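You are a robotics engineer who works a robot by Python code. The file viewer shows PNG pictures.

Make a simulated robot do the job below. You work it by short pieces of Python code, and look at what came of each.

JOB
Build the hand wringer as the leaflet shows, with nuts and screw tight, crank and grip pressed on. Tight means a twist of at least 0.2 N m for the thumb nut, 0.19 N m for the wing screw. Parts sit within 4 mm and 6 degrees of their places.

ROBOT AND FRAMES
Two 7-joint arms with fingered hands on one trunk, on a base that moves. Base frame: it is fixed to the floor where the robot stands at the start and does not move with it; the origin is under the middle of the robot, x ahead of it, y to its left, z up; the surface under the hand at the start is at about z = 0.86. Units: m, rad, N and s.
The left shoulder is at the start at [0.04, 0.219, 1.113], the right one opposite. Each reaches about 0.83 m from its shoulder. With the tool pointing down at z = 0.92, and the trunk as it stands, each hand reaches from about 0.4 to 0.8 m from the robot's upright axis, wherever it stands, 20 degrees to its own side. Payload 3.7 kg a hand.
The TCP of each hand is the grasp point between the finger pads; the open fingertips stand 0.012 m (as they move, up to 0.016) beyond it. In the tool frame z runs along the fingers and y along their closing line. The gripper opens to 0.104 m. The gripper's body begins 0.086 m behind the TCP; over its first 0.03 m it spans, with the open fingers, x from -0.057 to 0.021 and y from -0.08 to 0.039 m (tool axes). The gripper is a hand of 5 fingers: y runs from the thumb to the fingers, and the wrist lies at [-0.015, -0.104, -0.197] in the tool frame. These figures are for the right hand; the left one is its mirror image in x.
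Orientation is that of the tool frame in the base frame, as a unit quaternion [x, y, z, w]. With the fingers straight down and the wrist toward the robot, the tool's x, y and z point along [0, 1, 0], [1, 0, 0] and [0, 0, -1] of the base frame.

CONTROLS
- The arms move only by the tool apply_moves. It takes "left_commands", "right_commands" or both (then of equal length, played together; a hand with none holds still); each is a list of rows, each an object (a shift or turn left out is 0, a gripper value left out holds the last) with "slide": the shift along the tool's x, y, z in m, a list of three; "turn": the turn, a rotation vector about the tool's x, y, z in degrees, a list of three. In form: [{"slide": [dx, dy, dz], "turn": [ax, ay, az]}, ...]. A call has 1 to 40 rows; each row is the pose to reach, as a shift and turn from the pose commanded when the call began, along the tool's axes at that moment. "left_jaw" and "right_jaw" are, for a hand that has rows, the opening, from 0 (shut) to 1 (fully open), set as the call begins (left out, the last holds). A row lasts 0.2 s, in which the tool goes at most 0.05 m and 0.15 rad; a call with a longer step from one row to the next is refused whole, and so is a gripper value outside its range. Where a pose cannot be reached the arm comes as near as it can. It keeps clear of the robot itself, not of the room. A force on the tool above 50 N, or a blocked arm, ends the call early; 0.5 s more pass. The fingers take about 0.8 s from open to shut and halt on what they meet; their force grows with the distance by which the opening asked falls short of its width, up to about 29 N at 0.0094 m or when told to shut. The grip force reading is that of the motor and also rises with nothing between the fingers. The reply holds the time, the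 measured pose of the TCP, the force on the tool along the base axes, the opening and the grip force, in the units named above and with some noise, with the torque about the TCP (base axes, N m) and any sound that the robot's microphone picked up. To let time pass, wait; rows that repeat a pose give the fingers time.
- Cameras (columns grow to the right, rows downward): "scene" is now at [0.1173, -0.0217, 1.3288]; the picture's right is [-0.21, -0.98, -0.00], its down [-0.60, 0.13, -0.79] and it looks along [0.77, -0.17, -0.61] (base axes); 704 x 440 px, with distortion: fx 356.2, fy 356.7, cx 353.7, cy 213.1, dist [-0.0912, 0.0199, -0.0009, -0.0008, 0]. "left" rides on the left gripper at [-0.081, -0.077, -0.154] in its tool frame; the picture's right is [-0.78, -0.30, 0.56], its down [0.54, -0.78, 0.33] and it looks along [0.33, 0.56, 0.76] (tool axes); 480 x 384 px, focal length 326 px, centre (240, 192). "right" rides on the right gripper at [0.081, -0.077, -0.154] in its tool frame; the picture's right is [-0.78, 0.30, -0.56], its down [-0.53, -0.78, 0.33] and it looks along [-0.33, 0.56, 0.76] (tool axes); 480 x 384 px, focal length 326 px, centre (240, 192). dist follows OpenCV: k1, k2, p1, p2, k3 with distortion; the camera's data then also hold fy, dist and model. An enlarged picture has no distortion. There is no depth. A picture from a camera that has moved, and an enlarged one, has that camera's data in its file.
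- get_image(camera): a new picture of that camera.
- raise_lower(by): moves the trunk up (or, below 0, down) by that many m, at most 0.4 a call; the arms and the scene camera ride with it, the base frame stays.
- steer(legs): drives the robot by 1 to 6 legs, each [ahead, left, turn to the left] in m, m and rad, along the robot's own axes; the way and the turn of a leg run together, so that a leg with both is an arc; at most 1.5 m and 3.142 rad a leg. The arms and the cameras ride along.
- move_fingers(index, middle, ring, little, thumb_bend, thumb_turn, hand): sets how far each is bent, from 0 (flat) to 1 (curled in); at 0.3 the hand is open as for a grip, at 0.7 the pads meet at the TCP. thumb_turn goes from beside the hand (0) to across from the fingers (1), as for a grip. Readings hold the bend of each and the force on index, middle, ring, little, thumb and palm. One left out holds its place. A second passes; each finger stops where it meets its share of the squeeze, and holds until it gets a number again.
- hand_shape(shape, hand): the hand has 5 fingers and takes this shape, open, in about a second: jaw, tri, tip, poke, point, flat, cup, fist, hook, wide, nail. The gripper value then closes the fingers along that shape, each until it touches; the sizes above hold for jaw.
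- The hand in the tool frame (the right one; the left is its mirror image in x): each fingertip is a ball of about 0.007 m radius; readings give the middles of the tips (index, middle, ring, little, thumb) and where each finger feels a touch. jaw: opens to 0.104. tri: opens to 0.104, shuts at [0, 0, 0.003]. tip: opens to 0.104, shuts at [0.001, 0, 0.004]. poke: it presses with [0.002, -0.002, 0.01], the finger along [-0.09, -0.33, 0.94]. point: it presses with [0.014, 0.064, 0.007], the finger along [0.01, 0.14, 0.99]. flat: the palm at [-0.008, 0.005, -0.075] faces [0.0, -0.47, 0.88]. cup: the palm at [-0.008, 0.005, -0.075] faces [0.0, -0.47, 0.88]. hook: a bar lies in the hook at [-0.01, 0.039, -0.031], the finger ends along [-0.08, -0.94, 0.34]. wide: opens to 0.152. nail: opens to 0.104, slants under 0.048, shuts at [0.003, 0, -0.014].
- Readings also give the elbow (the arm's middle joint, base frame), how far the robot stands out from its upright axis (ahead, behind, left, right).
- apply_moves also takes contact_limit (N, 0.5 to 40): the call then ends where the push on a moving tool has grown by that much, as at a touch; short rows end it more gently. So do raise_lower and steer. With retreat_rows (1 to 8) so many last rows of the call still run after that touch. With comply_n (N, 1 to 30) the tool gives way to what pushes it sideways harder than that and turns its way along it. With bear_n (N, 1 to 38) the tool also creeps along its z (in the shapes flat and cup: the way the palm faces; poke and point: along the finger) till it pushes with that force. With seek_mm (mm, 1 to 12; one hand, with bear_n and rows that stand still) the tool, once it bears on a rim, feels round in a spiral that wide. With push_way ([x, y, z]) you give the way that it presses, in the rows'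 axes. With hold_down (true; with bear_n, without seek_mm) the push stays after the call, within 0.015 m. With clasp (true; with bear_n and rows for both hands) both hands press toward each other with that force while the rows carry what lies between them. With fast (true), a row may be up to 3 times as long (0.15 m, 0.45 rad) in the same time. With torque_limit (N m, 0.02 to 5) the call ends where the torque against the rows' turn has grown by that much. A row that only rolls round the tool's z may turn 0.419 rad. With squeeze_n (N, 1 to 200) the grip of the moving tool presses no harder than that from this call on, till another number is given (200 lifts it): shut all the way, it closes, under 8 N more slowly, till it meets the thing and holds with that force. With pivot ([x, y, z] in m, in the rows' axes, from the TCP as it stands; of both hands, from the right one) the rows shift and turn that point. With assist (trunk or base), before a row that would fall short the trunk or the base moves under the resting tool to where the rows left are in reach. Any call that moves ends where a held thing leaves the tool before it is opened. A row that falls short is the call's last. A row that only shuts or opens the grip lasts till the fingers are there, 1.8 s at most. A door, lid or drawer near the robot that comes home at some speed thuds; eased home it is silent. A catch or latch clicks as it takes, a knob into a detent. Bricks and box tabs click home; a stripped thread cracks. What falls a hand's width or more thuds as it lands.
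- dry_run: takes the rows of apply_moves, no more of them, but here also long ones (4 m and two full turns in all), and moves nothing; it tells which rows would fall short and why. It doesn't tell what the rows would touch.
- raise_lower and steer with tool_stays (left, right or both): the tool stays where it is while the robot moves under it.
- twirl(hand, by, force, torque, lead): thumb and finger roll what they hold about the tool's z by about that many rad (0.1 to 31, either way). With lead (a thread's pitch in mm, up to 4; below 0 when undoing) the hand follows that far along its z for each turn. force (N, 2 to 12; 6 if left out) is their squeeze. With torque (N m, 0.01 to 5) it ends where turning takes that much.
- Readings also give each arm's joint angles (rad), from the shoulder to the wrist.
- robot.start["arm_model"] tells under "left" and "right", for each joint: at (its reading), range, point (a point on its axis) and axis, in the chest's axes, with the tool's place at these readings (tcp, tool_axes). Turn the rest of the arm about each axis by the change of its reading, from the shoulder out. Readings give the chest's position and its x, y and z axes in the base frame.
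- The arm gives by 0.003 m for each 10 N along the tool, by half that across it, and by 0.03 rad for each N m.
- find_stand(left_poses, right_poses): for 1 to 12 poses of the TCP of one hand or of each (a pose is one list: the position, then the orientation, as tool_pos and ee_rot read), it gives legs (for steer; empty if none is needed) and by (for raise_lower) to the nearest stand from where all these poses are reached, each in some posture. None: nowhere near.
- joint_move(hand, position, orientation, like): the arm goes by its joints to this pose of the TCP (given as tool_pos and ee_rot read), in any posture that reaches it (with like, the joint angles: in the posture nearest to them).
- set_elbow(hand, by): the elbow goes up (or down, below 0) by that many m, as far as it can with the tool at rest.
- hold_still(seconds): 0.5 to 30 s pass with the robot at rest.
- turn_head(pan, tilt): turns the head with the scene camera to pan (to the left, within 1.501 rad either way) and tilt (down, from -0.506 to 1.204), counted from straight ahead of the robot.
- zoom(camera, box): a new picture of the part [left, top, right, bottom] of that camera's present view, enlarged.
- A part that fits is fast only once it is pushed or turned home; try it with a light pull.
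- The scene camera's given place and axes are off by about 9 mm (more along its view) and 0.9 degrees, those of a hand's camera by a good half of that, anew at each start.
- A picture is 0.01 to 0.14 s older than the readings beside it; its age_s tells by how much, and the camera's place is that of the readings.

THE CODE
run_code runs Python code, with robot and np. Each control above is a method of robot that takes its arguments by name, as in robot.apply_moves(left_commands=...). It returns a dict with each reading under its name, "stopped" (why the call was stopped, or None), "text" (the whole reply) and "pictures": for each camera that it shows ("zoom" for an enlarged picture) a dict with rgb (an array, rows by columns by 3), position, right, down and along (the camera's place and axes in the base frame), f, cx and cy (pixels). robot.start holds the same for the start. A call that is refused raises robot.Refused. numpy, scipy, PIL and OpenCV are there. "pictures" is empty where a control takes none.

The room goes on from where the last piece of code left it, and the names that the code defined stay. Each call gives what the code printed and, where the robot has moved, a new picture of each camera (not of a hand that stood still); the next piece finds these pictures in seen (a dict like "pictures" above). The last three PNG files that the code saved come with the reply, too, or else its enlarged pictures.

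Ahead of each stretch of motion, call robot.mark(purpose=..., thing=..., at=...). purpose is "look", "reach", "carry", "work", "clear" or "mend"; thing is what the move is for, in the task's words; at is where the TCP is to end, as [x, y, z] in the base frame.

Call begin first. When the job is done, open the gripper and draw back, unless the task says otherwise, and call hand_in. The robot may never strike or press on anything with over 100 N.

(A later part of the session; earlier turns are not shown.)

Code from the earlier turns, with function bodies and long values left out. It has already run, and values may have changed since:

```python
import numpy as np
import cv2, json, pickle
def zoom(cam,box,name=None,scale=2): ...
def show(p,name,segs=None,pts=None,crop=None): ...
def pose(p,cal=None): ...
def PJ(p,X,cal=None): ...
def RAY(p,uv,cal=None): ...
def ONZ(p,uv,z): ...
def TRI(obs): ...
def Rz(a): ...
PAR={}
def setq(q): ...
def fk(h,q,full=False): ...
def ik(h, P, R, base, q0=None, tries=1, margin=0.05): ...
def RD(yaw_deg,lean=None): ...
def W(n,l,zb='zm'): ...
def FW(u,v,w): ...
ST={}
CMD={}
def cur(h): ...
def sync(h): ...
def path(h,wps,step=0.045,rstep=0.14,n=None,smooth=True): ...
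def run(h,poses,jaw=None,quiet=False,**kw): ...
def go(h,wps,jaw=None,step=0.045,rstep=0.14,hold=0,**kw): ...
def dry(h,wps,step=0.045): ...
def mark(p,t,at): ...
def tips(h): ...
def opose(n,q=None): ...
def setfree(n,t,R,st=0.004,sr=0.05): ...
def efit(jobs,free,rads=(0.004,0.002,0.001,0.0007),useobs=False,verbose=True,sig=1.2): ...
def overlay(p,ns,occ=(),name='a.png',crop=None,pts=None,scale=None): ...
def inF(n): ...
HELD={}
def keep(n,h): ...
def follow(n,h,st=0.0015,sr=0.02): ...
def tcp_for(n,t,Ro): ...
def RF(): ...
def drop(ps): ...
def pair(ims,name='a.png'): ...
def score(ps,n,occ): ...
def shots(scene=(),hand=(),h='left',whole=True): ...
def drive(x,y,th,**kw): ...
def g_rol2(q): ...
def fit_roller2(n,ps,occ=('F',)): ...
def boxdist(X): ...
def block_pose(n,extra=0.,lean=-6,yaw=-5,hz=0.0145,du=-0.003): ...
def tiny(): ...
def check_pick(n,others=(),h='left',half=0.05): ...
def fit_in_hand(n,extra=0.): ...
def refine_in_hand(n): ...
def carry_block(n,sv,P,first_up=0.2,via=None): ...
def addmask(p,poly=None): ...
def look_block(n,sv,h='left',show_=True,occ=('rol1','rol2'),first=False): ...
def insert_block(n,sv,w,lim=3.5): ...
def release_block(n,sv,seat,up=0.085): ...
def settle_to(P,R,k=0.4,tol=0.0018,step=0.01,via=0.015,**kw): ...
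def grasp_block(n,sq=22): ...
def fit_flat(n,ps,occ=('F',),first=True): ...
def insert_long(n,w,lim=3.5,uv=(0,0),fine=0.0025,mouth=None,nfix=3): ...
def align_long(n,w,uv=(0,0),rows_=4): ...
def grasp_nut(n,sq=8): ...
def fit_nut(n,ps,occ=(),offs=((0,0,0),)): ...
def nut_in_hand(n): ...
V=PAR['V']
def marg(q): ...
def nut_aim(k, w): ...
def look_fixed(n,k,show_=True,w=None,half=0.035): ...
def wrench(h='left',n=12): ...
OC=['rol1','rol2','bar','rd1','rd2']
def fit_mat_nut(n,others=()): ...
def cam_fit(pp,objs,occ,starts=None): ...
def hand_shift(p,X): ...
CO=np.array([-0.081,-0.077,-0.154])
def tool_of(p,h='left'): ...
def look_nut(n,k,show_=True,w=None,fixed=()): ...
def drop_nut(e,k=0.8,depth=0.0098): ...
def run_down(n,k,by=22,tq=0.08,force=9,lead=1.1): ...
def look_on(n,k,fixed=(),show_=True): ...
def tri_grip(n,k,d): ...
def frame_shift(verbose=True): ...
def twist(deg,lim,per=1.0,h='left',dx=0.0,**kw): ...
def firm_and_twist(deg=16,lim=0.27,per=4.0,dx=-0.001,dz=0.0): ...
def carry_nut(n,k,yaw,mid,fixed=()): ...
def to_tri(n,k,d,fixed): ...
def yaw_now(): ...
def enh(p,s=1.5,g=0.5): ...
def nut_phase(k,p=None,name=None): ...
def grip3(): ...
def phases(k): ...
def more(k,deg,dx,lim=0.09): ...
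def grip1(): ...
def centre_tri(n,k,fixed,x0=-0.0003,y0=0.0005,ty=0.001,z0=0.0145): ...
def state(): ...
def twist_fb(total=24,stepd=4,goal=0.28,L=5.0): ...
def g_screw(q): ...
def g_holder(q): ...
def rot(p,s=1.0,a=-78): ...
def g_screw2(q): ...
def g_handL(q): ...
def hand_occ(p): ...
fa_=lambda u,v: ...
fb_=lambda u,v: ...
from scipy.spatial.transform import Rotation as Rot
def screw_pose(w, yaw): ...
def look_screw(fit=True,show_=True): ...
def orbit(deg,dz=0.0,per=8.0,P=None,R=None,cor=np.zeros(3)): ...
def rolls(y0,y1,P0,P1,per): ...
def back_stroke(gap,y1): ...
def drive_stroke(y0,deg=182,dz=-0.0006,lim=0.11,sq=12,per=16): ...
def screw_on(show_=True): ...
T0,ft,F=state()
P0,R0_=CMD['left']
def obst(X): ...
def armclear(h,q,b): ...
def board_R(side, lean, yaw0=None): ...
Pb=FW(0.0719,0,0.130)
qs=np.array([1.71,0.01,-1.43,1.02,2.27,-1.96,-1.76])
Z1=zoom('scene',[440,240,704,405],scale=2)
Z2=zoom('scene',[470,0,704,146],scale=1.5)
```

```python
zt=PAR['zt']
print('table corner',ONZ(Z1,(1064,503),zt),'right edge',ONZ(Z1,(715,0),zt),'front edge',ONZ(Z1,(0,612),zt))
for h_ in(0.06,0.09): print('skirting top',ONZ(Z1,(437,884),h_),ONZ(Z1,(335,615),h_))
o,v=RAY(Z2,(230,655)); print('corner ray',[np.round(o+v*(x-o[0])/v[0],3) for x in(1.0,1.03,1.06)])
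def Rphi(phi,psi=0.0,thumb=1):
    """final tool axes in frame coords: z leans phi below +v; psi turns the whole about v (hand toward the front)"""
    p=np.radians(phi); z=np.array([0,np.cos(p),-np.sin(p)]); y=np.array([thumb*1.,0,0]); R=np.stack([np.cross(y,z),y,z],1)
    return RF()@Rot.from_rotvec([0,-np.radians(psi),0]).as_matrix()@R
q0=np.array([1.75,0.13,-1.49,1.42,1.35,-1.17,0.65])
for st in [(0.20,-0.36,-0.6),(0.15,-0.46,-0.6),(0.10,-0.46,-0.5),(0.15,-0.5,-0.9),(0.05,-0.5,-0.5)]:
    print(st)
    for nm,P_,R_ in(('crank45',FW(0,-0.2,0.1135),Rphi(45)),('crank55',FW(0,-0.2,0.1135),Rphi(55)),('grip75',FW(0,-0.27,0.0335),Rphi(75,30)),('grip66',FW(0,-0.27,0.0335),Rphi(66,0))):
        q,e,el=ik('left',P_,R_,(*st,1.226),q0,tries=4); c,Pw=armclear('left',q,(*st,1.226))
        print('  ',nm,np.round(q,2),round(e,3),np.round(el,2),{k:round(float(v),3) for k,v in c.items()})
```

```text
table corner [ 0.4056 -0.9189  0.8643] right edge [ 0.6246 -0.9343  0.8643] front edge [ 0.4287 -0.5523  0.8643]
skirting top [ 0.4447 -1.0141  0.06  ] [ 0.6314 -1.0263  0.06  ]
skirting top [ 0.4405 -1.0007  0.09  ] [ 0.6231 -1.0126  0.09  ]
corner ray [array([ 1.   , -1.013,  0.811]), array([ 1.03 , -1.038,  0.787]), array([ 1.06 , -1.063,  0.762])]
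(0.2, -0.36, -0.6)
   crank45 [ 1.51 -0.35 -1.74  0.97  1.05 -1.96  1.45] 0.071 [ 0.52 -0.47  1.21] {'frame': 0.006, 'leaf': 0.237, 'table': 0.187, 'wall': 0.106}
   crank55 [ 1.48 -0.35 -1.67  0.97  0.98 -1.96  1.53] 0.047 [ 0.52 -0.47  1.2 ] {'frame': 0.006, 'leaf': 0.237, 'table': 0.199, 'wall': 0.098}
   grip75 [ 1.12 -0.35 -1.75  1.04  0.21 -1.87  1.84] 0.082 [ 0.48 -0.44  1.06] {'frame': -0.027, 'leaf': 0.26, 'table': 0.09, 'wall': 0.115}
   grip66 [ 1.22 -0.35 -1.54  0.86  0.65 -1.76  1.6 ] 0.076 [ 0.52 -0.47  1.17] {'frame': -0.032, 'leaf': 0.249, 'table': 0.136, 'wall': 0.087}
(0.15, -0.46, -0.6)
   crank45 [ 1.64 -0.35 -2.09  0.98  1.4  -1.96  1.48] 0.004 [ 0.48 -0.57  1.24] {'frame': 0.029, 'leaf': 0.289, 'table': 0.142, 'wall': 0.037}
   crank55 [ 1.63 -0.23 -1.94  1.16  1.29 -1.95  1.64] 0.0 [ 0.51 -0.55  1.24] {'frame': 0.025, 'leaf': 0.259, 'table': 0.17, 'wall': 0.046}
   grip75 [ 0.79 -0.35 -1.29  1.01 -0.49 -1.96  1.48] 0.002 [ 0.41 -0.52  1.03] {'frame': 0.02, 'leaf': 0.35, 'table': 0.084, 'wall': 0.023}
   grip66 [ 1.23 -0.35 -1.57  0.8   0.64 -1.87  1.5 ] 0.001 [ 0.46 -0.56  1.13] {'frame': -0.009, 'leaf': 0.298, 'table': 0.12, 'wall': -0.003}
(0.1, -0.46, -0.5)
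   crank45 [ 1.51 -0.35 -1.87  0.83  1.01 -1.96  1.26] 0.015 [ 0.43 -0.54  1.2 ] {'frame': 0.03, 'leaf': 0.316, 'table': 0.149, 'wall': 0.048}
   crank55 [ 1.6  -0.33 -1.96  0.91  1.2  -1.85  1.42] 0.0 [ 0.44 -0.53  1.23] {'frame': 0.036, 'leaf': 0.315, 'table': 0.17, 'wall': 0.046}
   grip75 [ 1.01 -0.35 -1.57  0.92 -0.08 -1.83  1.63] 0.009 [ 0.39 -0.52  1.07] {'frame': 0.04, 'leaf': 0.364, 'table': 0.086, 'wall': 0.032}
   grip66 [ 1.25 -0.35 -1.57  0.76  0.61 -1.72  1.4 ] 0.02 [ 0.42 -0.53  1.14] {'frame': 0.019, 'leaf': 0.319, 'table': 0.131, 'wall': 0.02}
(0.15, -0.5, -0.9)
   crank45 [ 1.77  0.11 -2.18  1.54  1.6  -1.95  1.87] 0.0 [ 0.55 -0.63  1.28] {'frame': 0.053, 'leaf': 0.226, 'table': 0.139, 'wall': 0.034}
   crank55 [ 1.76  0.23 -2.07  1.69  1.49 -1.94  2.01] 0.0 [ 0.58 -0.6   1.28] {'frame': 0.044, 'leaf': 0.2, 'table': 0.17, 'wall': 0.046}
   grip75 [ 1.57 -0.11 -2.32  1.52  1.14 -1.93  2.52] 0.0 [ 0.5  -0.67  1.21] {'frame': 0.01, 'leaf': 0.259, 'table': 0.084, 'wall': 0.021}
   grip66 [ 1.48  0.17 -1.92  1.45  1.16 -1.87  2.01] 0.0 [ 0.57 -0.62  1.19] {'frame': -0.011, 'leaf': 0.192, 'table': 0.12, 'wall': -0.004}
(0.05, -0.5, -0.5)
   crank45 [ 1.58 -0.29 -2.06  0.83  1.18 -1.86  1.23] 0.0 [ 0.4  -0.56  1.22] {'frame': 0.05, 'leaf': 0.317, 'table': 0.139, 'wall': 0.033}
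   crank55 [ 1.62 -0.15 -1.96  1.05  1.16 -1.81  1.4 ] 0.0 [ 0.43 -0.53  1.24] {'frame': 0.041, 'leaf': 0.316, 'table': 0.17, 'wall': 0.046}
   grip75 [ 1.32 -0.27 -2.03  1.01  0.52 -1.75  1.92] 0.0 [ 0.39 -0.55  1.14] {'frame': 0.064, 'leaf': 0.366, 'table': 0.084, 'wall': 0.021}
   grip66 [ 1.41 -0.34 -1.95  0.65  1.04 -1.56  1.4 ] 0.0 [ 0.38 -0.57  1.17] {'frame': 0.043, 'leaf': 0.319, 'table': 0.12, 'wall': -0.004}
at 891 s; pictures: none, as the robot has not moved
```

```python
def obst(X):
    X=np.atleast_2d(X); tf,Rf=opose('F'); L=(X-tf)@Rf; out={}
    def bx(lo,hi): return np.linalg.norm(np.maximum(np.maximum(np.array(lo)-L,L-np.array(hi)),0),axis=1)
    out['frame']=np.min([bx([-0.049,0.126,0],[0.049,0.154,0.257]),bx([-0.049,-0.154,0],[0.049,-0.126,0.257]),bx([-0.0224,-0.13,0.09],[0.0224,0.13,0.243]),bx([-0.012,-0.023,0.24],[0.012,0.023,0.275]),bx([-0.088,-0.164,0],[0.088,0.164,0.019]),bx([-0.093,0.128,0.108],[0.093,0.152,0.133]),bx([-0.093,-0.152,0.108],[0.093,-0.128,0.133])],0)
    out['leaf']=np.linalg.norm(np.maximum(np.maximum(np.array([0.82,-0.87,0.86])-X,X-np.array([0.98,-0.43,1.17])),0),axis=1)
    out['table']=bx([-0.12,-0.41,-0.04],[0.5,1.1,0.004])
    out['wall']=np.minimum(L[:,1]+0.45,1.03-X[:,0])
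    return out
Pf=FW(-0.0719,0,0.130); qn=np.array(ST['left_joint angles'])
for st in [(0.161,-0.384,-0.254),(0.12,-0.38,-0.254),(0.08,-0.40,-0.254),(0.10,-0.33,-0.35)]:
  for cz in(1.226,1.12,1.02):
    for ez in (None,):
        q,e,el=ik('left',Pf,board_R(-1,9),(*st,cz),np.array([1.5,0.4,-1.2,2.2,1.0,-1.5,1.7])); c,Pw=armclear('left',q,(*st,cz))
        print(st,cz,np.round(q,2),round(e,3),np.round(el,2),np.round(Pw[5],2),{k:round(float(v),3) for k,v in c.items()})
print(robot.find_stand(left_poses=[[*map(float,Pf),*map(float,Rot.from_matrix(board_R(-1,9)).as_quat())]])['text'])
ps=shots(scene=[(W('bd1',[0.03,-0.05,0]),0.12)]); overlay(ps[0],['bd1','bd2'],name='a.png',scale=1.5); drop(ps)
```

```text
(0.161, -0.384, -0.254) 1.226 [ 1.6  -0.03 -1.79  2.14  0.91 -1.94  2.31] 0.0 [ 0.55 -0.29  1.23] [ 0.35 -0.49  1.17] {'frame': 0.046, 'leaf': 0.248, 'table': 0.224, 'wall': 0.335}
(0.161, -0.384, -0.254) 1.12 [ 1.87  0.   -1.57  2.14  1.21 -1.94  2.23] 0.0 [ 0.54 -0.28  1.22] [ 0.35 -0.49  1.17] {'frame': 0.038, 'leaf': 0.26, 'table': 0.224, 'wall': 0.335}
(0.161, -0.384, -0.254) 1.02 [ 2.09  0.05 -1.4   2.02  1.43 -1.95  2.06] 0.0 [ 0.52 -0.25  1.18] [ 0.35 -0.49  1.17] {'frame': 0.032, 'leaf': 0.289, 'table': 0.172, 'wall': 0.335}
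(0.12, -0.38, -0.254) 1.226 [ 1.47  0.07 -1.69  2.07  0.74 -1.96  2.07] 0.0 [ 0.52 -0.25  1.19] [ 0.35 -0.49  1.17] {'frame': 0.038, 'leaf': 0.288, 'table': 0.224, 'wall': 0.335}
(0.12, -0.38, -0.254) 1.12 [ 1.76  0.08 -1.53  2.07  1.07 -1.95  2.05] 0.0 [ 0.51 -0.25  1.18] [ 0.35 -0.49  1.17] {'frame': 0.035, 'leaf': 0.293, 'table': 0.224, 'wall': 0.335}
(0.12, -0.38, -0.254) 1.02 [ 1.99  0.1  -1.39  1.96  1.3  -1.95  1.92] 0.0 [ 0.49 -0.24  1.15] [ 0.35 -0.49  1.17] {'frame': 0.039, 'leaf': 0.317, 'table': 0.18, 'wall': 0.335}
(0.08, -0.4, -0.254) 1.226 [ 1.44  0.2  -1.65  2.07  0.67 -1.89  1.94] 0.0 [ 0.48 -0.23  1.18] [ 0.35 -0.49  1.17] {'frame': 0.055, 'leaf': 0.328, 'table': 0.224, 'wall': 0.335}
(0.08, -0.4, -0.254) 1.12 [ 1.67  0.2  -1.47  2.07  0.96 -1.96  1.88] 0.0 [ 0.49 -0.23  1.15] [ 0.35 -0.49  1.17] {'frame': 0.044, 'leaf': 0.326, 'table': 0.219, 'wall': 0.335}
(0.08, -0.4, -0.254) 1.02 [ 1.91  0.2  -1.36  1.96  1.2  -1.96  1.79] 0.0 [ 0.47 -0.23  1.13] [ 0.35 -0.49  1.17] {'frame': 0.05, 'leaf': 0.344, 'table': 0.178, 'wall': 0.335}
(0.1, -0.33, -0.35) 1.226 [ 1.45  0.06 -1.65  1.92  0.72 -1.94  2.02] 0.0 [ 0.51 -0.25  1.19] [ 0.35 -0.49  1.17] {'frame': 0.042, 'leaf': 0.302, 'table': 0.224, 'wall': 0.335}
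(0.1, -0.33, -0.35) 1.12 [ 1.73  0.06 -1.54  1.92  1.03 -1.96  2.  ] 0.0 [ 0.51 -0.24  1.17] [ 0.35 -0.49  1.17] {'frame': 0.037, 'leaf': 0.304, 'table': 0.224, 'wall': 0.335}
(0.1, -0.33, -0.35) 1.02 [ 1.97  0.07 -1.43  1.81  1.24 -1.95  1.88] 0.0 [ 0.49 -0.23  1.15] [ 0.35 -0.49  1.17] {'frame': 0.042, 'leaf': 0.326, 'table': 0.179, 'wall': 0.335}
legs: []
by: 0.0
at 891 s; pictures: scene, a.png
```

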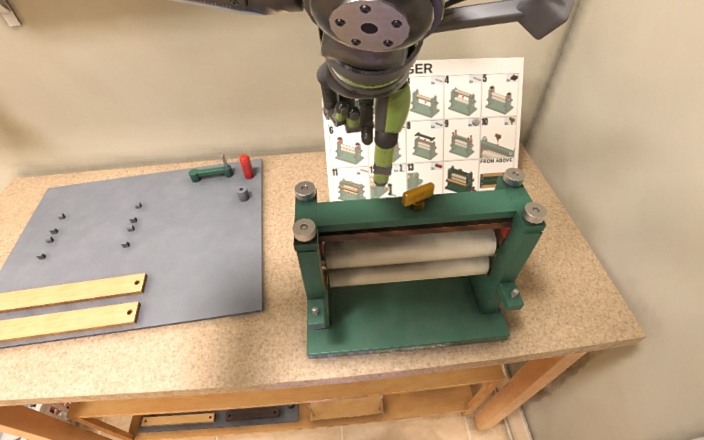

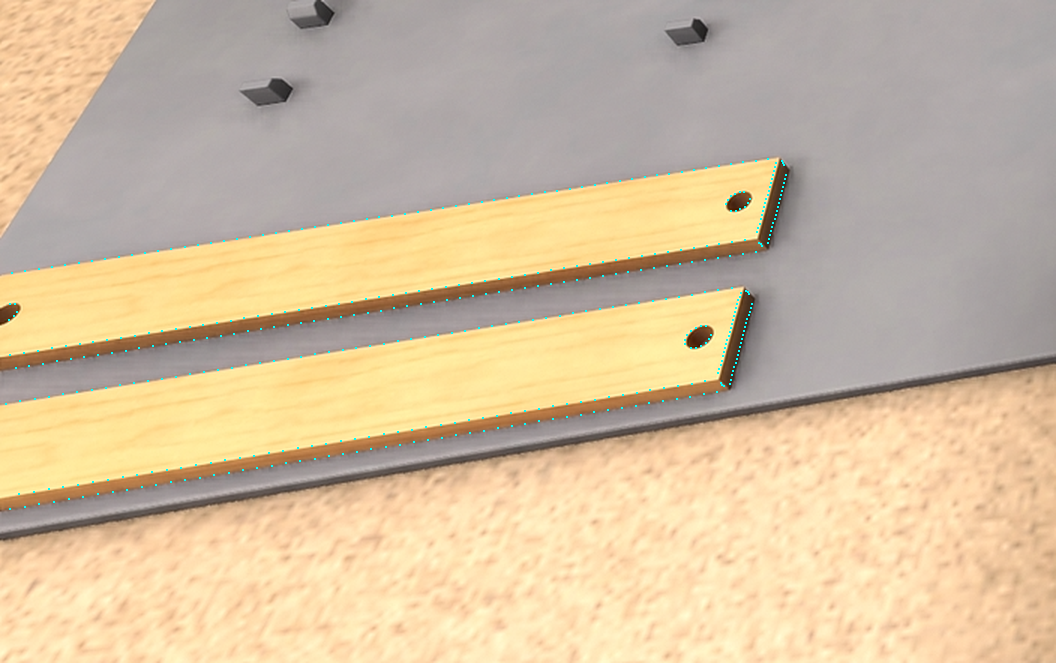

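```python
n='bd1'; yb=np.degrees(PAR['bd1_a'])
def lean_R(yaw,lean): return Rot.from_rotvec(Rz(np.radians(yaw))@np.array([0,np.radians(lean),0])).as_matrix()@RD(yaw)
Rg=lean_R(yb,-1.5); Pg=W(n,[-0.0005,0,0.0112])
mark('reach','board',Pg)
wp=[(np.array([0.57,-0.28,1.19]),RD(-3)),(np.array([0.585,-0.02,1.05]),Rg),(Pg+[0,-0.005,0.07],Rg),(Pg+[0,0,0.025],Rg)]
dry('left',wp)
r=go('left',wp,jaw=0.46,step=0.042,hold=1); print(np.array(r['left_fingertips'])[[0,1,4]].tolist())
ps=shots(hand=[(150,130,430,354)]); ps.append(zoom('scene',[0,230,150,350]))
pair([overlay(ps[1],['bd1','bd2'],name=None,scale=1,pts=tips('left')[[0,1,4]]),overlay(ps[0],['bd1','bd2'],name=None,scale=1.15,pts=tips('left')[[0,1,4]])],'a.png'); drop(ps[:1])
```

```text
every row is in reach
left fingertips at the last pose, as now bent (base frame): [[0.63, 0.089, 0.901], [0.63, 0.106, 0.901], [0.588, 0.122, 0.96], [0.587, 0.133, 0.966], [0.563, 0.097, 0.901]]
t 895.1 stopped: None
left P [0.5963 0.0954 0.9058] F [-0.2, -1.5, 0.4] M [-0.01, -0.01, -0.03] w 0.0474 g 0.2 ff [0.0, 0.0, 0.1, 0.1, 0.1, 0.1] q [ 2.33  2.25 -2.28  1.88  1.1  -0.97  0.04]
   err mm [ 5.  -3.1  1.5] deg [-0.17  0.2  -0.75] elbow [0.1958, 0.1014, 1.0887]
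  * left joints allow a turn about the tool's z of: [2.967, -1.047]
[[-0.0094, 0.031, 0.0034], [0.0082, 0.0312, 0.0044], [-0.0003, -0.0326, 0.0028]]
at 895 s; pictures: scene, left, a.png
```

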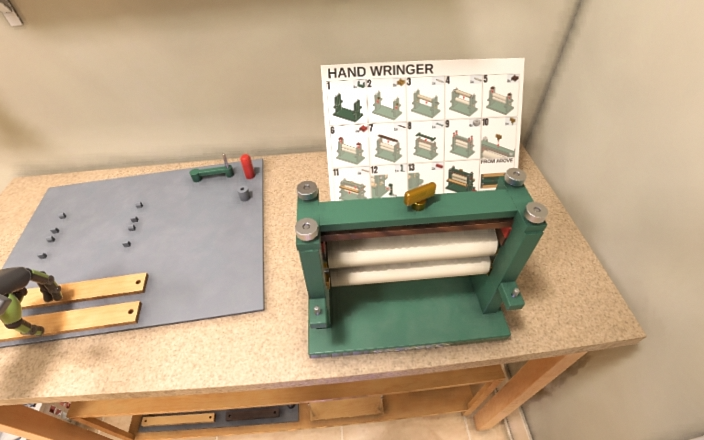

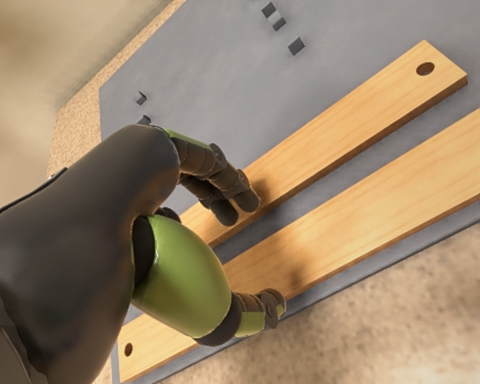

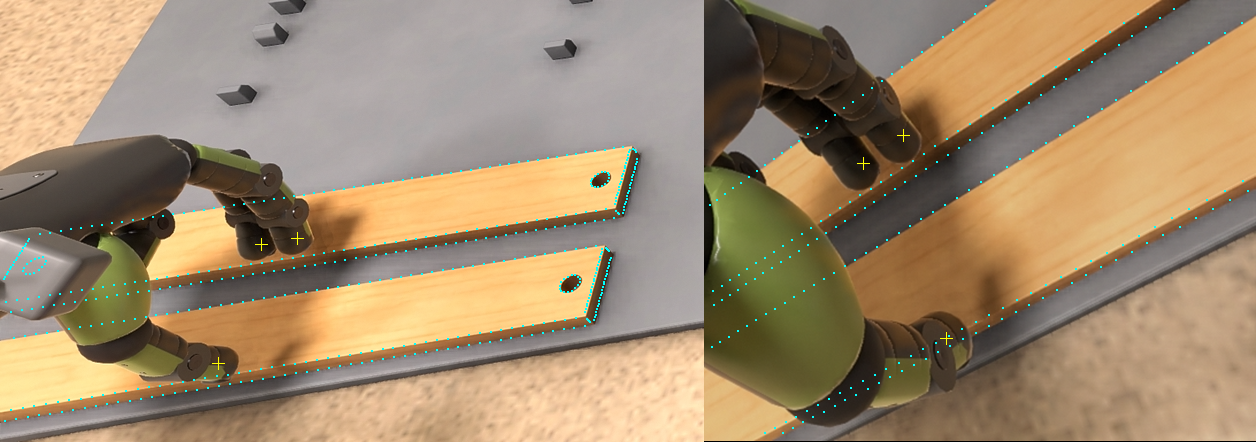

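```python
r=go('left',[(Pg+[0,0,0.014],Rg)],step=0.005,hold=1,contact_limit=2.5,quiet=True)
err=cur('left')[0]-CMD['left'][0]; print(np.round(err*1000,1))
c=-0.6*err; c[2]=0
r=go('left',[(Pg+c+[0,0,0.010],Rg),(Pg+c+[0,0,-0.002],Rg)],step=0.003,contact_limit=2.0); print(np.round((cur('left')[0]-Pg)*1000,1))
ps=shots(hand=[(150,130,430,354)]); ps.append(zoom('scene',[0,250,120,350]))
pair([overlay(ps[1],['bd1','bd2'],name=None,scale=1,pts=tips('left')[[0,1,4]]),overlay(ps[0],['bd1','bd2'],name=None,scale=1.15,pts=tips('left')[[0,1,4]])],'a.png'); drop(ps[:1])
```

```text
[ 6.8 -2.4  1.2]
t 898.0 stopped: stopped in row 6 (left hand): the force on the tool changed by as much as was asked; the commanded pose now lies on the row's line, as far along as the tool got
left P [0.5939 0.0992 0.8818] F [-1.2, 0.6, -0.2] M [0.0, -0.04, 0.01] w 0.0470 g 0.1 ff [0.0, 0.9, 0.0, 0.0, 0.0, 0.0] q [ 2.33  2.26 -2.34  1.84  1.08 -0.9   0.03]
   err mm [ 6.7 -0.8  4.5] deg [-0.17  0.04 -0.83] elbow [0.1931, 0.0965, 1.0897]
  * left_touch: [-, [0.0079, 0.0422, 0.0045], -, -, -]
  * left joints allow a turn about the tool's z of: [1.047, -1.047]
  * stopped in row 6 (left hand): the force on the tool changed by as much as was asked; the commanded pose now lies on the row's line, as far along as the tool got
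[2.6 0.7 2.5]
at 898 s; pictures: scene, left, a.png
```

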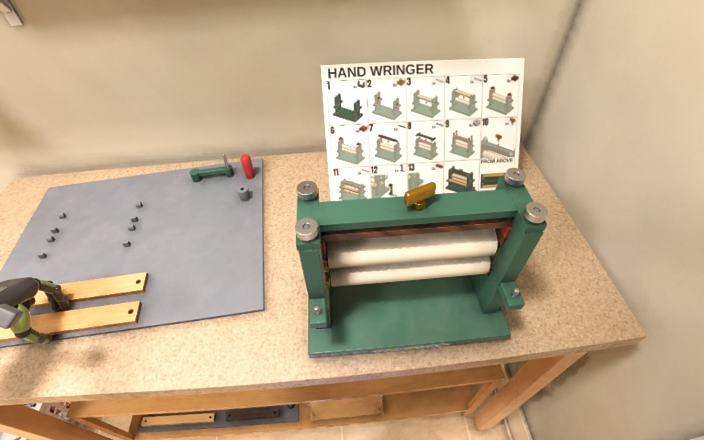

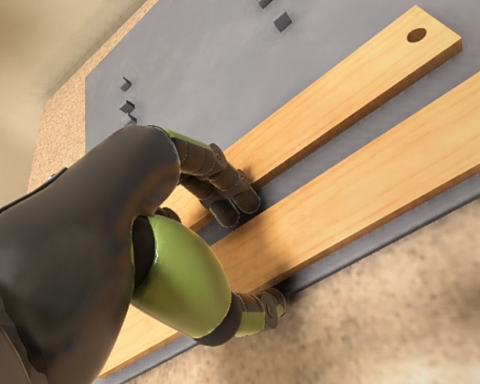

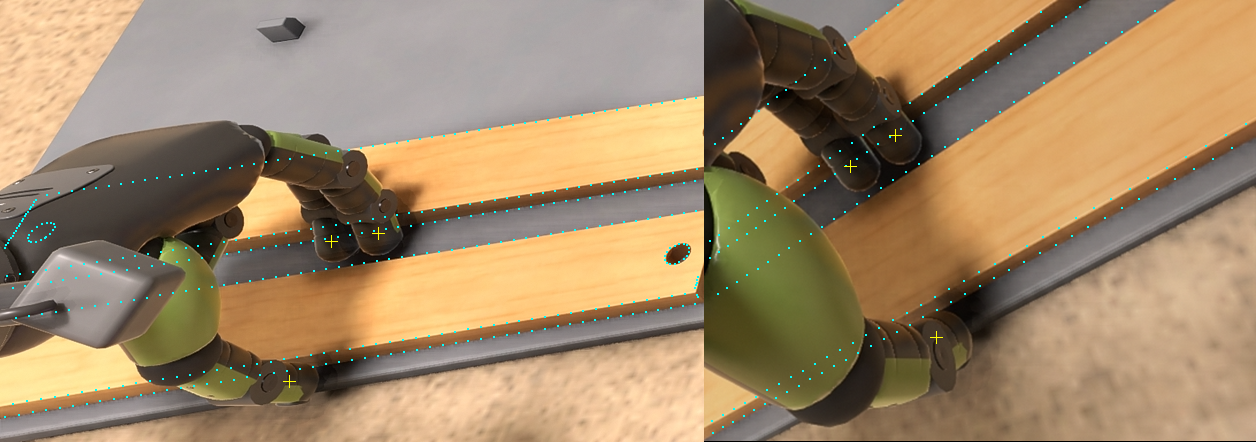

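```python
P,R=CMD['left']
r=run('left',[(P+[-0.002,0,0],R),(P+[-0.0025,0,-0.0015],R),(P+[-0.0025,0,-0.003],R),(P+[-0.0025,0,-0.0045],R)],contact_limit=2.5); print(np.round((cur('left')[0]-Pg)*1000,1))
if abs(cur('left')[0][2]-Pg[2])<0.0016:
    r=run('left',[CMD['left']]*2,jaw=0.0,squeeze_n=20,quiet=True); state()
    setfree(n,W(n,[0,0,0]),Rz(PAR[n+'_a'])); keep(n,'left'); print(HELD[n][0])
    mark('carry','board',FW(-0.0719,0,0.13))
    P,R=CMD['left']
    r=go('left',[(P+[0,0,0.008],None),(P+[0,0,0.03],None)],step=0.008,hold=1); state()
    follow(n,'left')
    ps=shots(hand=[(0,0,480,384)]); ps.append(zoom('scene',[0,220,160,350]))
    pair([overlay(ps[1],['bd1','bd2'],name=None,scale=1,pts=tips('left')[[0,1,4]]),overlay(ps[0],['bd1','bd2'],name=None,scale=1.15,pts=tips('left')[[0,1,4]])],'a.png'); drop(ps[:1])
```

```text
t 899.5 stopped: stopped in row 4 (left hand): the force on the tool changed by as much as was asked; the commanded pose now lies on the row's line, as far along as the tool got
left P [0.5888 0.0984 0.8799] F [-0.3, 0.1, -0.4] M [0.01, -0.03, 0.0] w 0.0473 g 0.0 ff [0.0, 0.7, 0.0, 0.0, 0.1, 0.0] q [ 2.31  2.27 -2.33  1.85  1.08 -0.89  0.02]
   err mm [-2.6 -0.8  2.6] deg [0. 0. 0.] elbow [0.1873, 0.0969, 1.085]
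  * left_touch: [-, [0.0124, 0.0297, 0.012], -, -, -]
  * left joints allow a turn about the tool's z of: [2.967, -1.047]
  * stopped in row 4 (left hand): the force on the tool changed by as much as was asked; the commanded pose now lies on the row's line, as far along as the tool got
[-2.5 -0.1  0.6]
T -0.03 g 20.2 ff [10.4, 9.5, 19.6] tips [[-8.5, 24.2], [8.9, 23.6], [-0.1, -24.8]] F [ 0.6 -0.2  0.3]
[0.0004 0.003  0.0116]
t 902.4 stopped: None
left P [0.5905 0.0995 0.9104] F [0.3, -0.8, -0.3] M [0.02, 0.02, 0.0] w 0.0336 g 19.9 ff [10.1, 9.1, 0.1, 0.1, 19.3, 0.1] q [ 2.27  2.25 -2.24  1.9   1.12 -0.96  0.05]
   err mm [1.7 1.1 0.5] deg [-0.08 -0.08 -0.  ] elbow [0.188, 0.1045, 1.0991]
  * left_touch: [[-0.0079, 0.0197, 0.0039], [0.009, 0.0197, 0.0029], -, -, [-0.0005, -0.02, 0.003]]
  * left joints allow a turn about the tool's z of: [2.967, -1.047]
T 0.00 g 19.9 ff [10.1, 9.1, 19.3] tips [[-8.5, 23.6], [8.9, 23.6], [-0.1, -24.8]] F [-0.8  0.3  0.3]
at 902 s; pictures: scene, left, a.png
```

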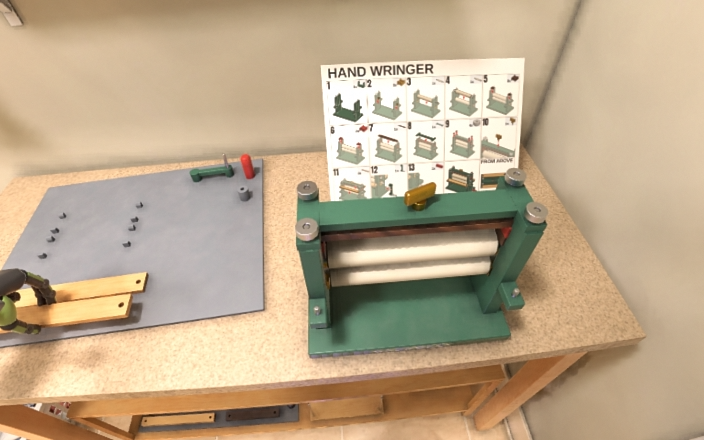

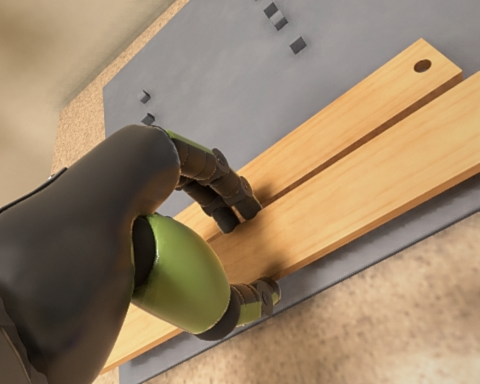

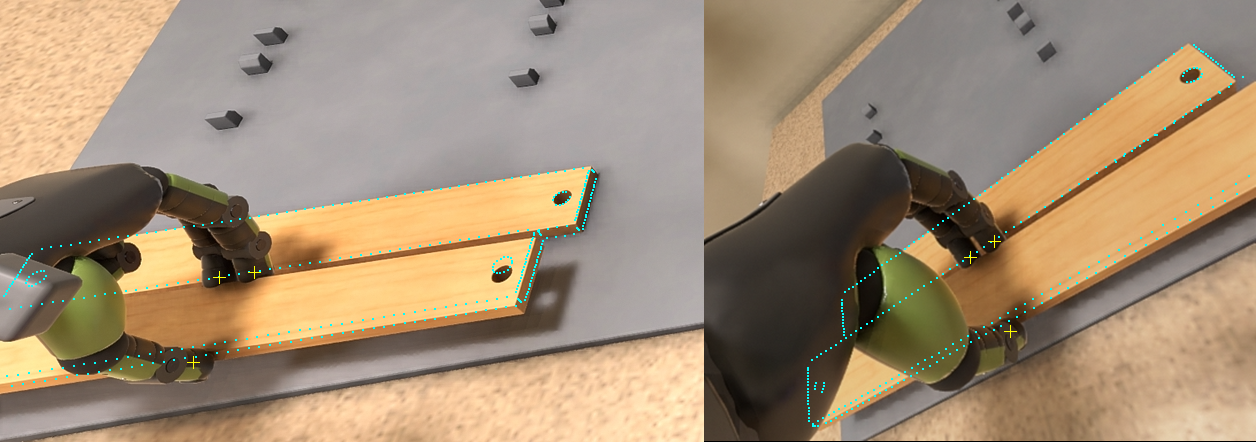

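```python
HELD[n]=(np.array([0.0004,-0.0004,0.0116]),HELD[n][1])
A=zoom('scene',[20,265,80,302.5],scale=1); B=zoom('left',[180,130,280,210],scale=1)
pair([enh(A,1.0,0.6),enh(B,1.15,0.6)],'a.png')
```

```text
at 902 s; pictures: a.png
```

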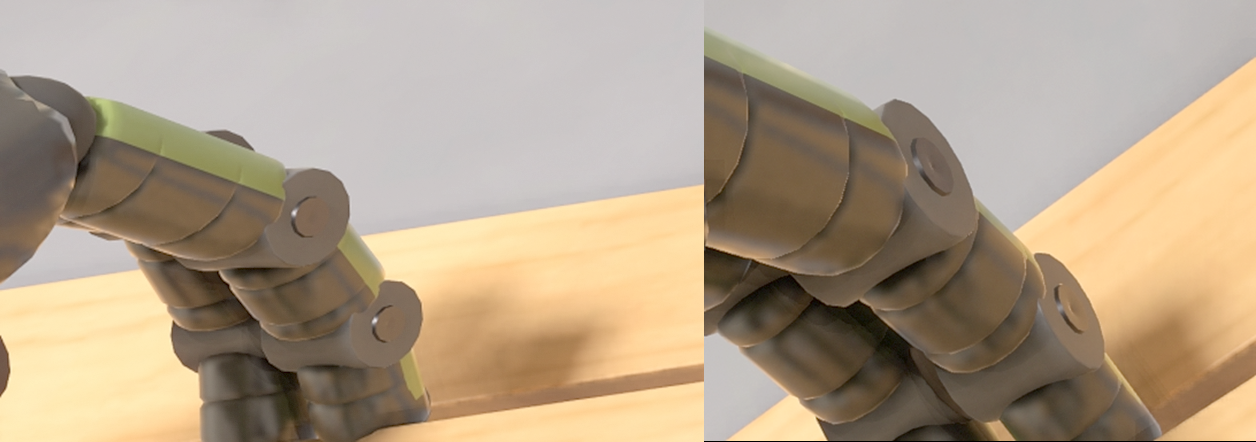

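```python
fb_=lambda u,v:((u-704)/1.15,v/1.15)
P,R=tool_of(B); K=[]
for a_,b_ in(((312,217),(934,165)),((390,324),(1071,307))):
    X,e_=TRI([(A,a_),(B,fb_(*b_))]); K.append(R.T@(X-P)); print(np.round(K[-1],4),e_)
for lean in(0,4,6,8,10):
  for wb in(0.1206,0.124):
    Rr=board_R(-1,lean+1.5); c=FW(-0.0719,0,wb+0.02*np.sin(np.radians(lean))); T=c-Rr@HELD[n][0]; s=''
    for k_,rad in zip(K+[K[0]+[0,0.003,0],K[1]+[0,0.003,0]],(0.0075,0.0065,0.0075,0.0065)):
        L=RF().T@(T+Rr@k_-opose('F')[0]); s+=' %.1f'%((np.hypot(L[0],L[2]-0.1583)-0.0224-rad)*1000)
    print(lean,wb,s)
```

```text
[-0.0175  0.0392 -0.032 ] [[-0.9, -1.5], [1.9, 1.4]]
[-0.0154  0.0336 -0.0067] [[-0.3, -1.6], [1.4, 1.6]]
0 0.1206  4.3 13.7 1.4 11.0
0 0.124  5.1 12.4 2.3 9.6
4 0.1206  8.4 13.6 5.6 10.7
4 0.124  9.5 12.5 6.8 9.6
6 0.1206  10.5 13.7 7.8 10.8
6 0.124  11.7 12.8 9.1 9.8
8 0.1206  12.7 14.0 10.1 11.0
8 0.124  14.0 13.2 11.5 10.2
10 0.1206  15.0 14.4 12.5 11.4
10 0.124  16.3 13.8 14.0 10.8
at 902 s; pictures: none, as the robot has not moved
```

```python
def bnow(): return (*ST['robot x, y, heading'],ST['chest position'][2])
def sim(h,poses,b=None,q=None,every=3):
    b=b or bnow(); q=np.array(ST[h+'_joint angles']) if q is None else q
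    for i,(P_,R_) in enumerate(poses):
        q,e,el=ik(h,P_,R_,b,q)
        if i%every==every-1 or i==len(poses)-1:
            c,Pw=armclear(h,q,b); print(i,np.round(P_,2),np.round(q,2),'%.3f'%e,np.round(el,2),{k:round(float(v),3) for k,v in c.items() if v<0.1})
    return q
def board_Ro(side,tilt): return Rot.from_rotvec(RF()@np.array([0,np.radians(tilt)*side,0])).as_matrix()@RF()
Pt,Rt=tcp_for(n,FW(-0.082,0,0.143),board_Ro(-1,4))
P1,R1=tcp_for(n,FW(-0.098,0.03,0.156),board_Ro(-1,3))
wp=[(np.array([0.575,0.07,0.98]),None),(np.array([0.50,-0.08,1.03]),R1),(P1+RF()@np.array([0,0.2,0]),R1),(P1,R1),(Pt+[-0.004,0,0.004],Rt)]
sim('left',path('left',wp,0.04)); dry('left',wp,0.04)
```

```text
2 [0.56 0.04 0.99] [ 2.2   2.29 -2.01  2.22  1.14 -1.19  0.23] 0.000 [0.17 0.1  1.11] {}
5 [ 0.51 -0.06  1.02] [ 2.19  2.28 -1.94  2.46  1.25 -1.3   0.38] 0.028 [0.17 0.1  1.11] {}
8 [ 0.49 -0.17  1.03] [ 2.1   1.72 -1.98  2.46  1.34 -1.32  0.9 ] 0.083 [0.31 0.13 1.21] {}
11 [ 0.47 -0.29  1.03] [ 1.97  0.63 -1.88  2.46  1.33 -1.64  2.  ] 0.078 [ 0.54 -0.08  1.33] {'frame': 0.05}
14 [ 0.46 -0.4   1.03] [ 1.92  0.19 -1.83  2.46  1.23 -1.75  2.43] 0.017 [ 0.55 -0.21  1.33] {'frame': 0.089}
17 [ 0.46 -0.52  1.02] [ 1.88 -0.07 -1.82  2.16  1.17 -1.72  2.4 ] 0.000 [ 0.53 -0.3   1.32] {}
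left hand would fall short: row 6, 7, 8, 9, 10, 11, 12, 13, 14, 15, 16, 17, 18 (row 6: joint 4 at its end (1 is at the shoulder); short by 0.033 m and 0.017 rad; another posture of the arm reaches the last pose; with assist the robot looks for a place from which the rows are in reach)
left fingertips at the last pose, as now bent (base frame): [[0.491, -0.525, 1.019], [0.492, -0.508, 1.019], [0.459, -0.489, 1.086], [0.458, -0.477, 1.091], [0.442, -0.513, 1.015]]
at 902 s; pictures: scene
```

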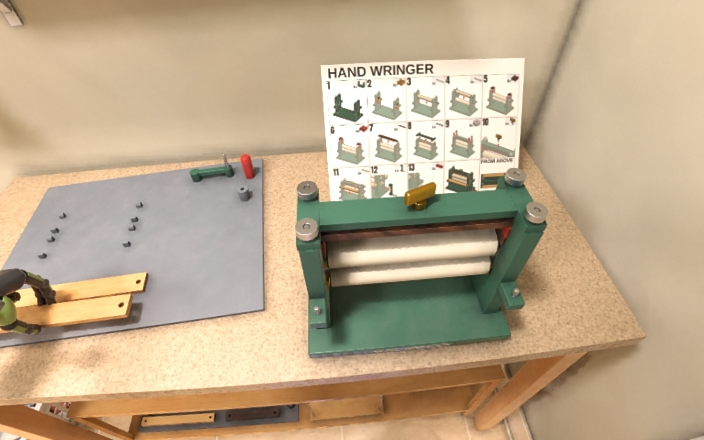

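```python
r=go('left',[(np.array([0.595,0.07,0.97]),None),(np.array([0.60,0.02,1.01]),None)],step=0.04,quiet=True)
SF=(0.04,-0.40,-0.17)
r=drive(*SF); sync('left'); print(cur('left')[0],yaw_now())
wp=[(P1+RF()@np.array([0.004,0.30,0]),R1),(P1,R1),(Pt+[-0.004,0,0.004],Rt)]
sim('left',path('left',wp,0.04)); dry('left',wp,0.04)
```

```text
stand [0.0389, -0.3986, -0.168] None L [0.4436 0.0403 1.0101] out [0.385, 0.297, 0.569, 0.429]
[0.4436 0.0403 1.0101] 5.270555198730967
2 [ 0.46 -0.07  1.02] [ 2.36  1.87 -2.29  2.36  0.98 -1.23  0.78] 0.000 [0.12 0.12 1.16] {}
5 [ 0.48 -0.18  1.03] [ 2.35  1.35 -2.45  2.43  0.88 -1.12  1.34] 0.000 [0.23 0.1  1.27] {}
8 [ 0.47 -0.29  1.03] [ 2.18  0.82 -2.28  2.42  0.89 -1.2   1.85] 0.000 [ 0.34 -0.    1.35] {}
11 [ 0.46 -0.41  1.03] [ 2.07  0.4  -2.1   2.25  1.03 -1.3   2.06] 0.000 [ 0.39 -0.13  1.36] {'frame': 0.095}
14 [ 0.46 -0.52  1.02] [ 1.98  0.06 -2.01  1.93  1.11 -1.34  2.08] 0.000 [ 0.4  -0.24  1.35] {}
every row is in reach
left fingertips at the last pose, as now bent (base frame): [[0.489, -0.525, 1.02], [0.49, -0.508, 1.02], [0.457, -0.489, 1.087], [0.456, -0.477, 1.092], [0.441, -0.513, 1.016]]
at 905 s; pictures: scene, right, left
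```

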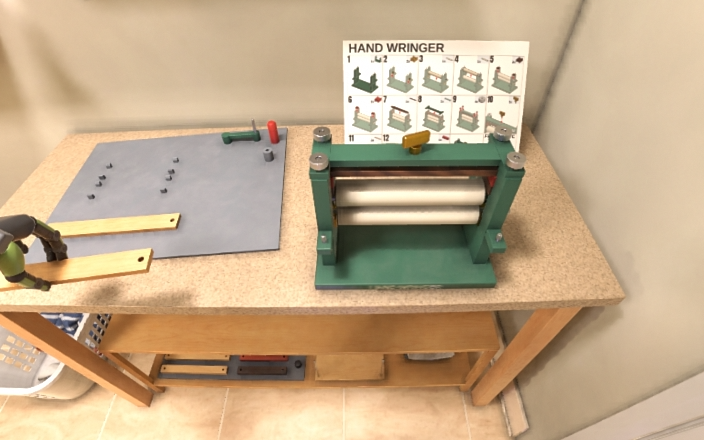

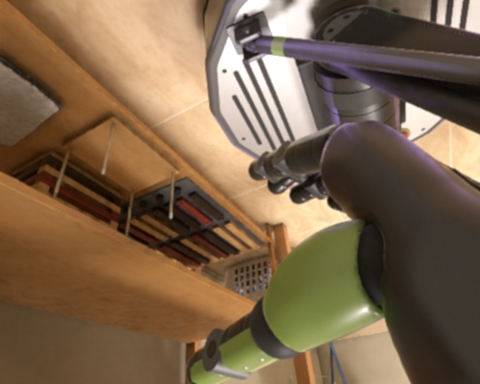

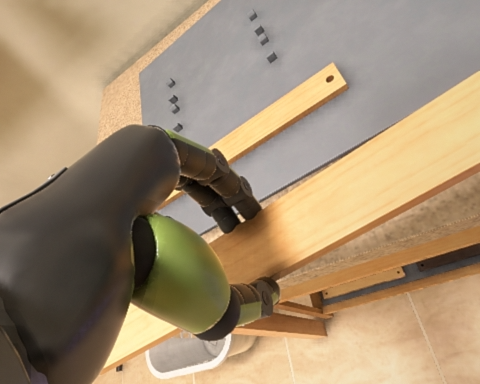

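```python
def fit_board(n,ps,occ):
    t0,R0_=opose(n); best=None
    for dz in(0,0.012,-0.012):
      for dx in(0,0.012,-0.012):
        setfree(n,t0,R0_@Rot.from_rotvec([dx,0,dz]).as_matrix(),0.002,0.03)
        efit([(p,[n],occ) for p in ps],[n+'_d*'],rads=(0.003,0.0015,0.0008,0.0005),verbose=False); s_=score(ps,n,occ)
        if best is None or s_>best[0]: best=(s_,opose(n))
    setfree(n,*best[1]); return best[0]
ps=shots(scene=[(cur('left')[0]+[0,-0.06,0],0.09)],hand=[(0,0,480,384)]); setq(PAR); addmask(ps[1]); hand_occ(ps[1])
P,R=tool_of(ps[1]); setfree(n,P+R@HELD[n][0],R@HELD[n][1]); s_=fit_board(n,ps,['hand']); t,Ro=opose(n); drop(ps)
dR=np.degrees(Rot.from_matrix((R@HELD[n][1]).T@Ro).as_rotvec()); print(s_,R.T@(t-P),dR)
if np.abs(dR).max()<3.5 and s_>0.5:
    HELD[n]=(R.T@(t-P),R.T@Ro)
    Pt,Rt=tcp_for(n,FW(-0.079,0,0.141),board_Ro(-1,4)); P1,R1=tcp_for(n,FW(-0.098,0.03,0.156),board_Ro(-1,3))
    wp=[(P1+RF()@np.array([0.004,0.30,0]),R1),(P1,R1),(Pt+[-0.006,0,0.006],Rt)]
    r=go('left',wp,step=0.04,quiet=True); print(r['stopped'])
    r=go('left',[(Pt,Rt)],step=0.004,hold=2,contact_limit=3)
FIX=['F','beam','nA','nB','nC','nD','sc']
def look_board(n,side,extra=(),views=None):
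    u=side*0.0719
    ps=shots(scene=views or [(FW(u,0.135,0.135),0.04),(FW(u,-0.135,0.135),0.04),(FW(u*0.5,0,0.13),0.16)],hand=[(0,0,480,384),(300,20,480,164),(60,264,210,384)]); setq(PAR)
    S=[p for p in ps if p['cam']=='scene']; Hc=[p for p in ps if p['cam']=='left']
    P,R=tool_of(Hc[0]); hand_occ(Hc[0]); setfree(n,P+R@HELD[n][0],R@HELD[n][1]); occ=OC+[n,'hand']+list(extra)
    for p in Hc: addmask(p)
    c,Pw=armclear('left',np.array(ST['left_joint angles']),bnow())
    for p in S:
        m=np.zeros(p['rgb'].shape[:2],np.uint8); o,Rc=pose(p)
        for a_,b_,rad in((Pw[1],Pw[3],0.07),(Pw[3],Pw[5],0.058),(Pw[5],Pw[6],0.05),(Pw[6],P+R@np.array([0.012,-0.01,-0.075]),0.05),(P+R@CO,P+R@np.array([-0.087,-0.087,-0.17]),0.03)):
            for f in np.linspace(0,1,14):
                X=a_+(b_-a_)*f; dep=(X-o)@Rc[:,2]
                if dep>0.05:
                    uv=PJ(p,X)[0]/p['scale']
                    if np.abs(uv).max()<1e5: cv2.circle(m,(int(uv[0]),int(uv[1])),int(rad*p['f']/dep),1,-1)
        p['mask']=m>0
    s1=cam_fit(Hc,['F','rol2','rol1','beam'],occ); s0=cam_fit(S,['F','beam','rol2','rol1'],occ,[(0,0)])
    Pv=hand_shift(Hc[0],P); setfree('hand',Pv,R); setfree(n,Pv+R@HELD[n][0],R@HELD[n][1])
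    sb=fit_board(n,ps,['hand','F','beam']+OC+list(extra)); t,Ro=opose(n); HELD[n]=(R.T@(t-Pv),R.T@Ro)
    E=[RF().T@(t+Ro@np.array([0,k*V,0])-FW(u,k*V*np.sign((RF().T@Ro)[1,1]),0.1206)) for k in((1,-1) if (RF().T@Ro)[1,1]>0 else (-1,1))]
    print('scores %.2f %.2f %.2f'%(sb,s1,s0),'left hole',np.round(E[0]*1000,1),'right hole',np.round(E[1]*1000,1),'rot',np.round(inF(n)[1],2),'fit-cmd',np.round(RF().T@(Pv-CMD['left'][0])*1000,1),{k:round(float(v),3) for k,v in c.items() if v<0.06})
    for p in ps: p.pop('mask',None)
    pair([overlay(p,['F',n],occ,name=None,scale=0.95) for p in S[:2]],'a.png'); pair([overlay(p,['F',n],occ,name=None,scale=1.0) for p in Hc],'b.png')
    drop(ps); return E
E=look_board(n,-1)
```

```text
0.9890940441202949 [ 0.0003 -0.0004  0.0125] [ 0.4682 -0.4055 -0.1531]
None
t 910.8 stopped: None
left P [ 0.4703 -0.5156  1.0189] F [0.4, 0.2, -1.4] M [0.03, -0.04, -0.05] w 0.0329 g 20.4 ff [9.5, 8.8, 0.1, 0.0, 18.6, 0.0] q [ 1.84  0.12 -1.9   1.93  1.02 -1.45  2.  ]
   err mm [-0.6 -0.5  1.1] deg [ 0.33 -0.01 -0.15] elbow [0.4227, -0.2175, 1.3097]
  * left_mean force: [-0.03, -0.16, -1.1]
  * left_touch: [[-0.0107, 0.0203, 0.0042], [0.0093, 0.0187, 0.0034], -, -, [-0.0032, -0.0204, 0.0029]]
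  * right_mean force: [-0.45, 0.04, 0.12]
  * left joints allow a turn about the tool's z of: [1.222, -1.571]
scores 0.21 0.77 0.58 left hole [-10.1  -1.5  23. ] right hole [-2.  -1.4 19.5] rot [ 0.77 -4.09  1.63] fit-cmd [0.2 0.5 0.8] {}
at 911 s; pictures: scene, left, a.png, b.png
```

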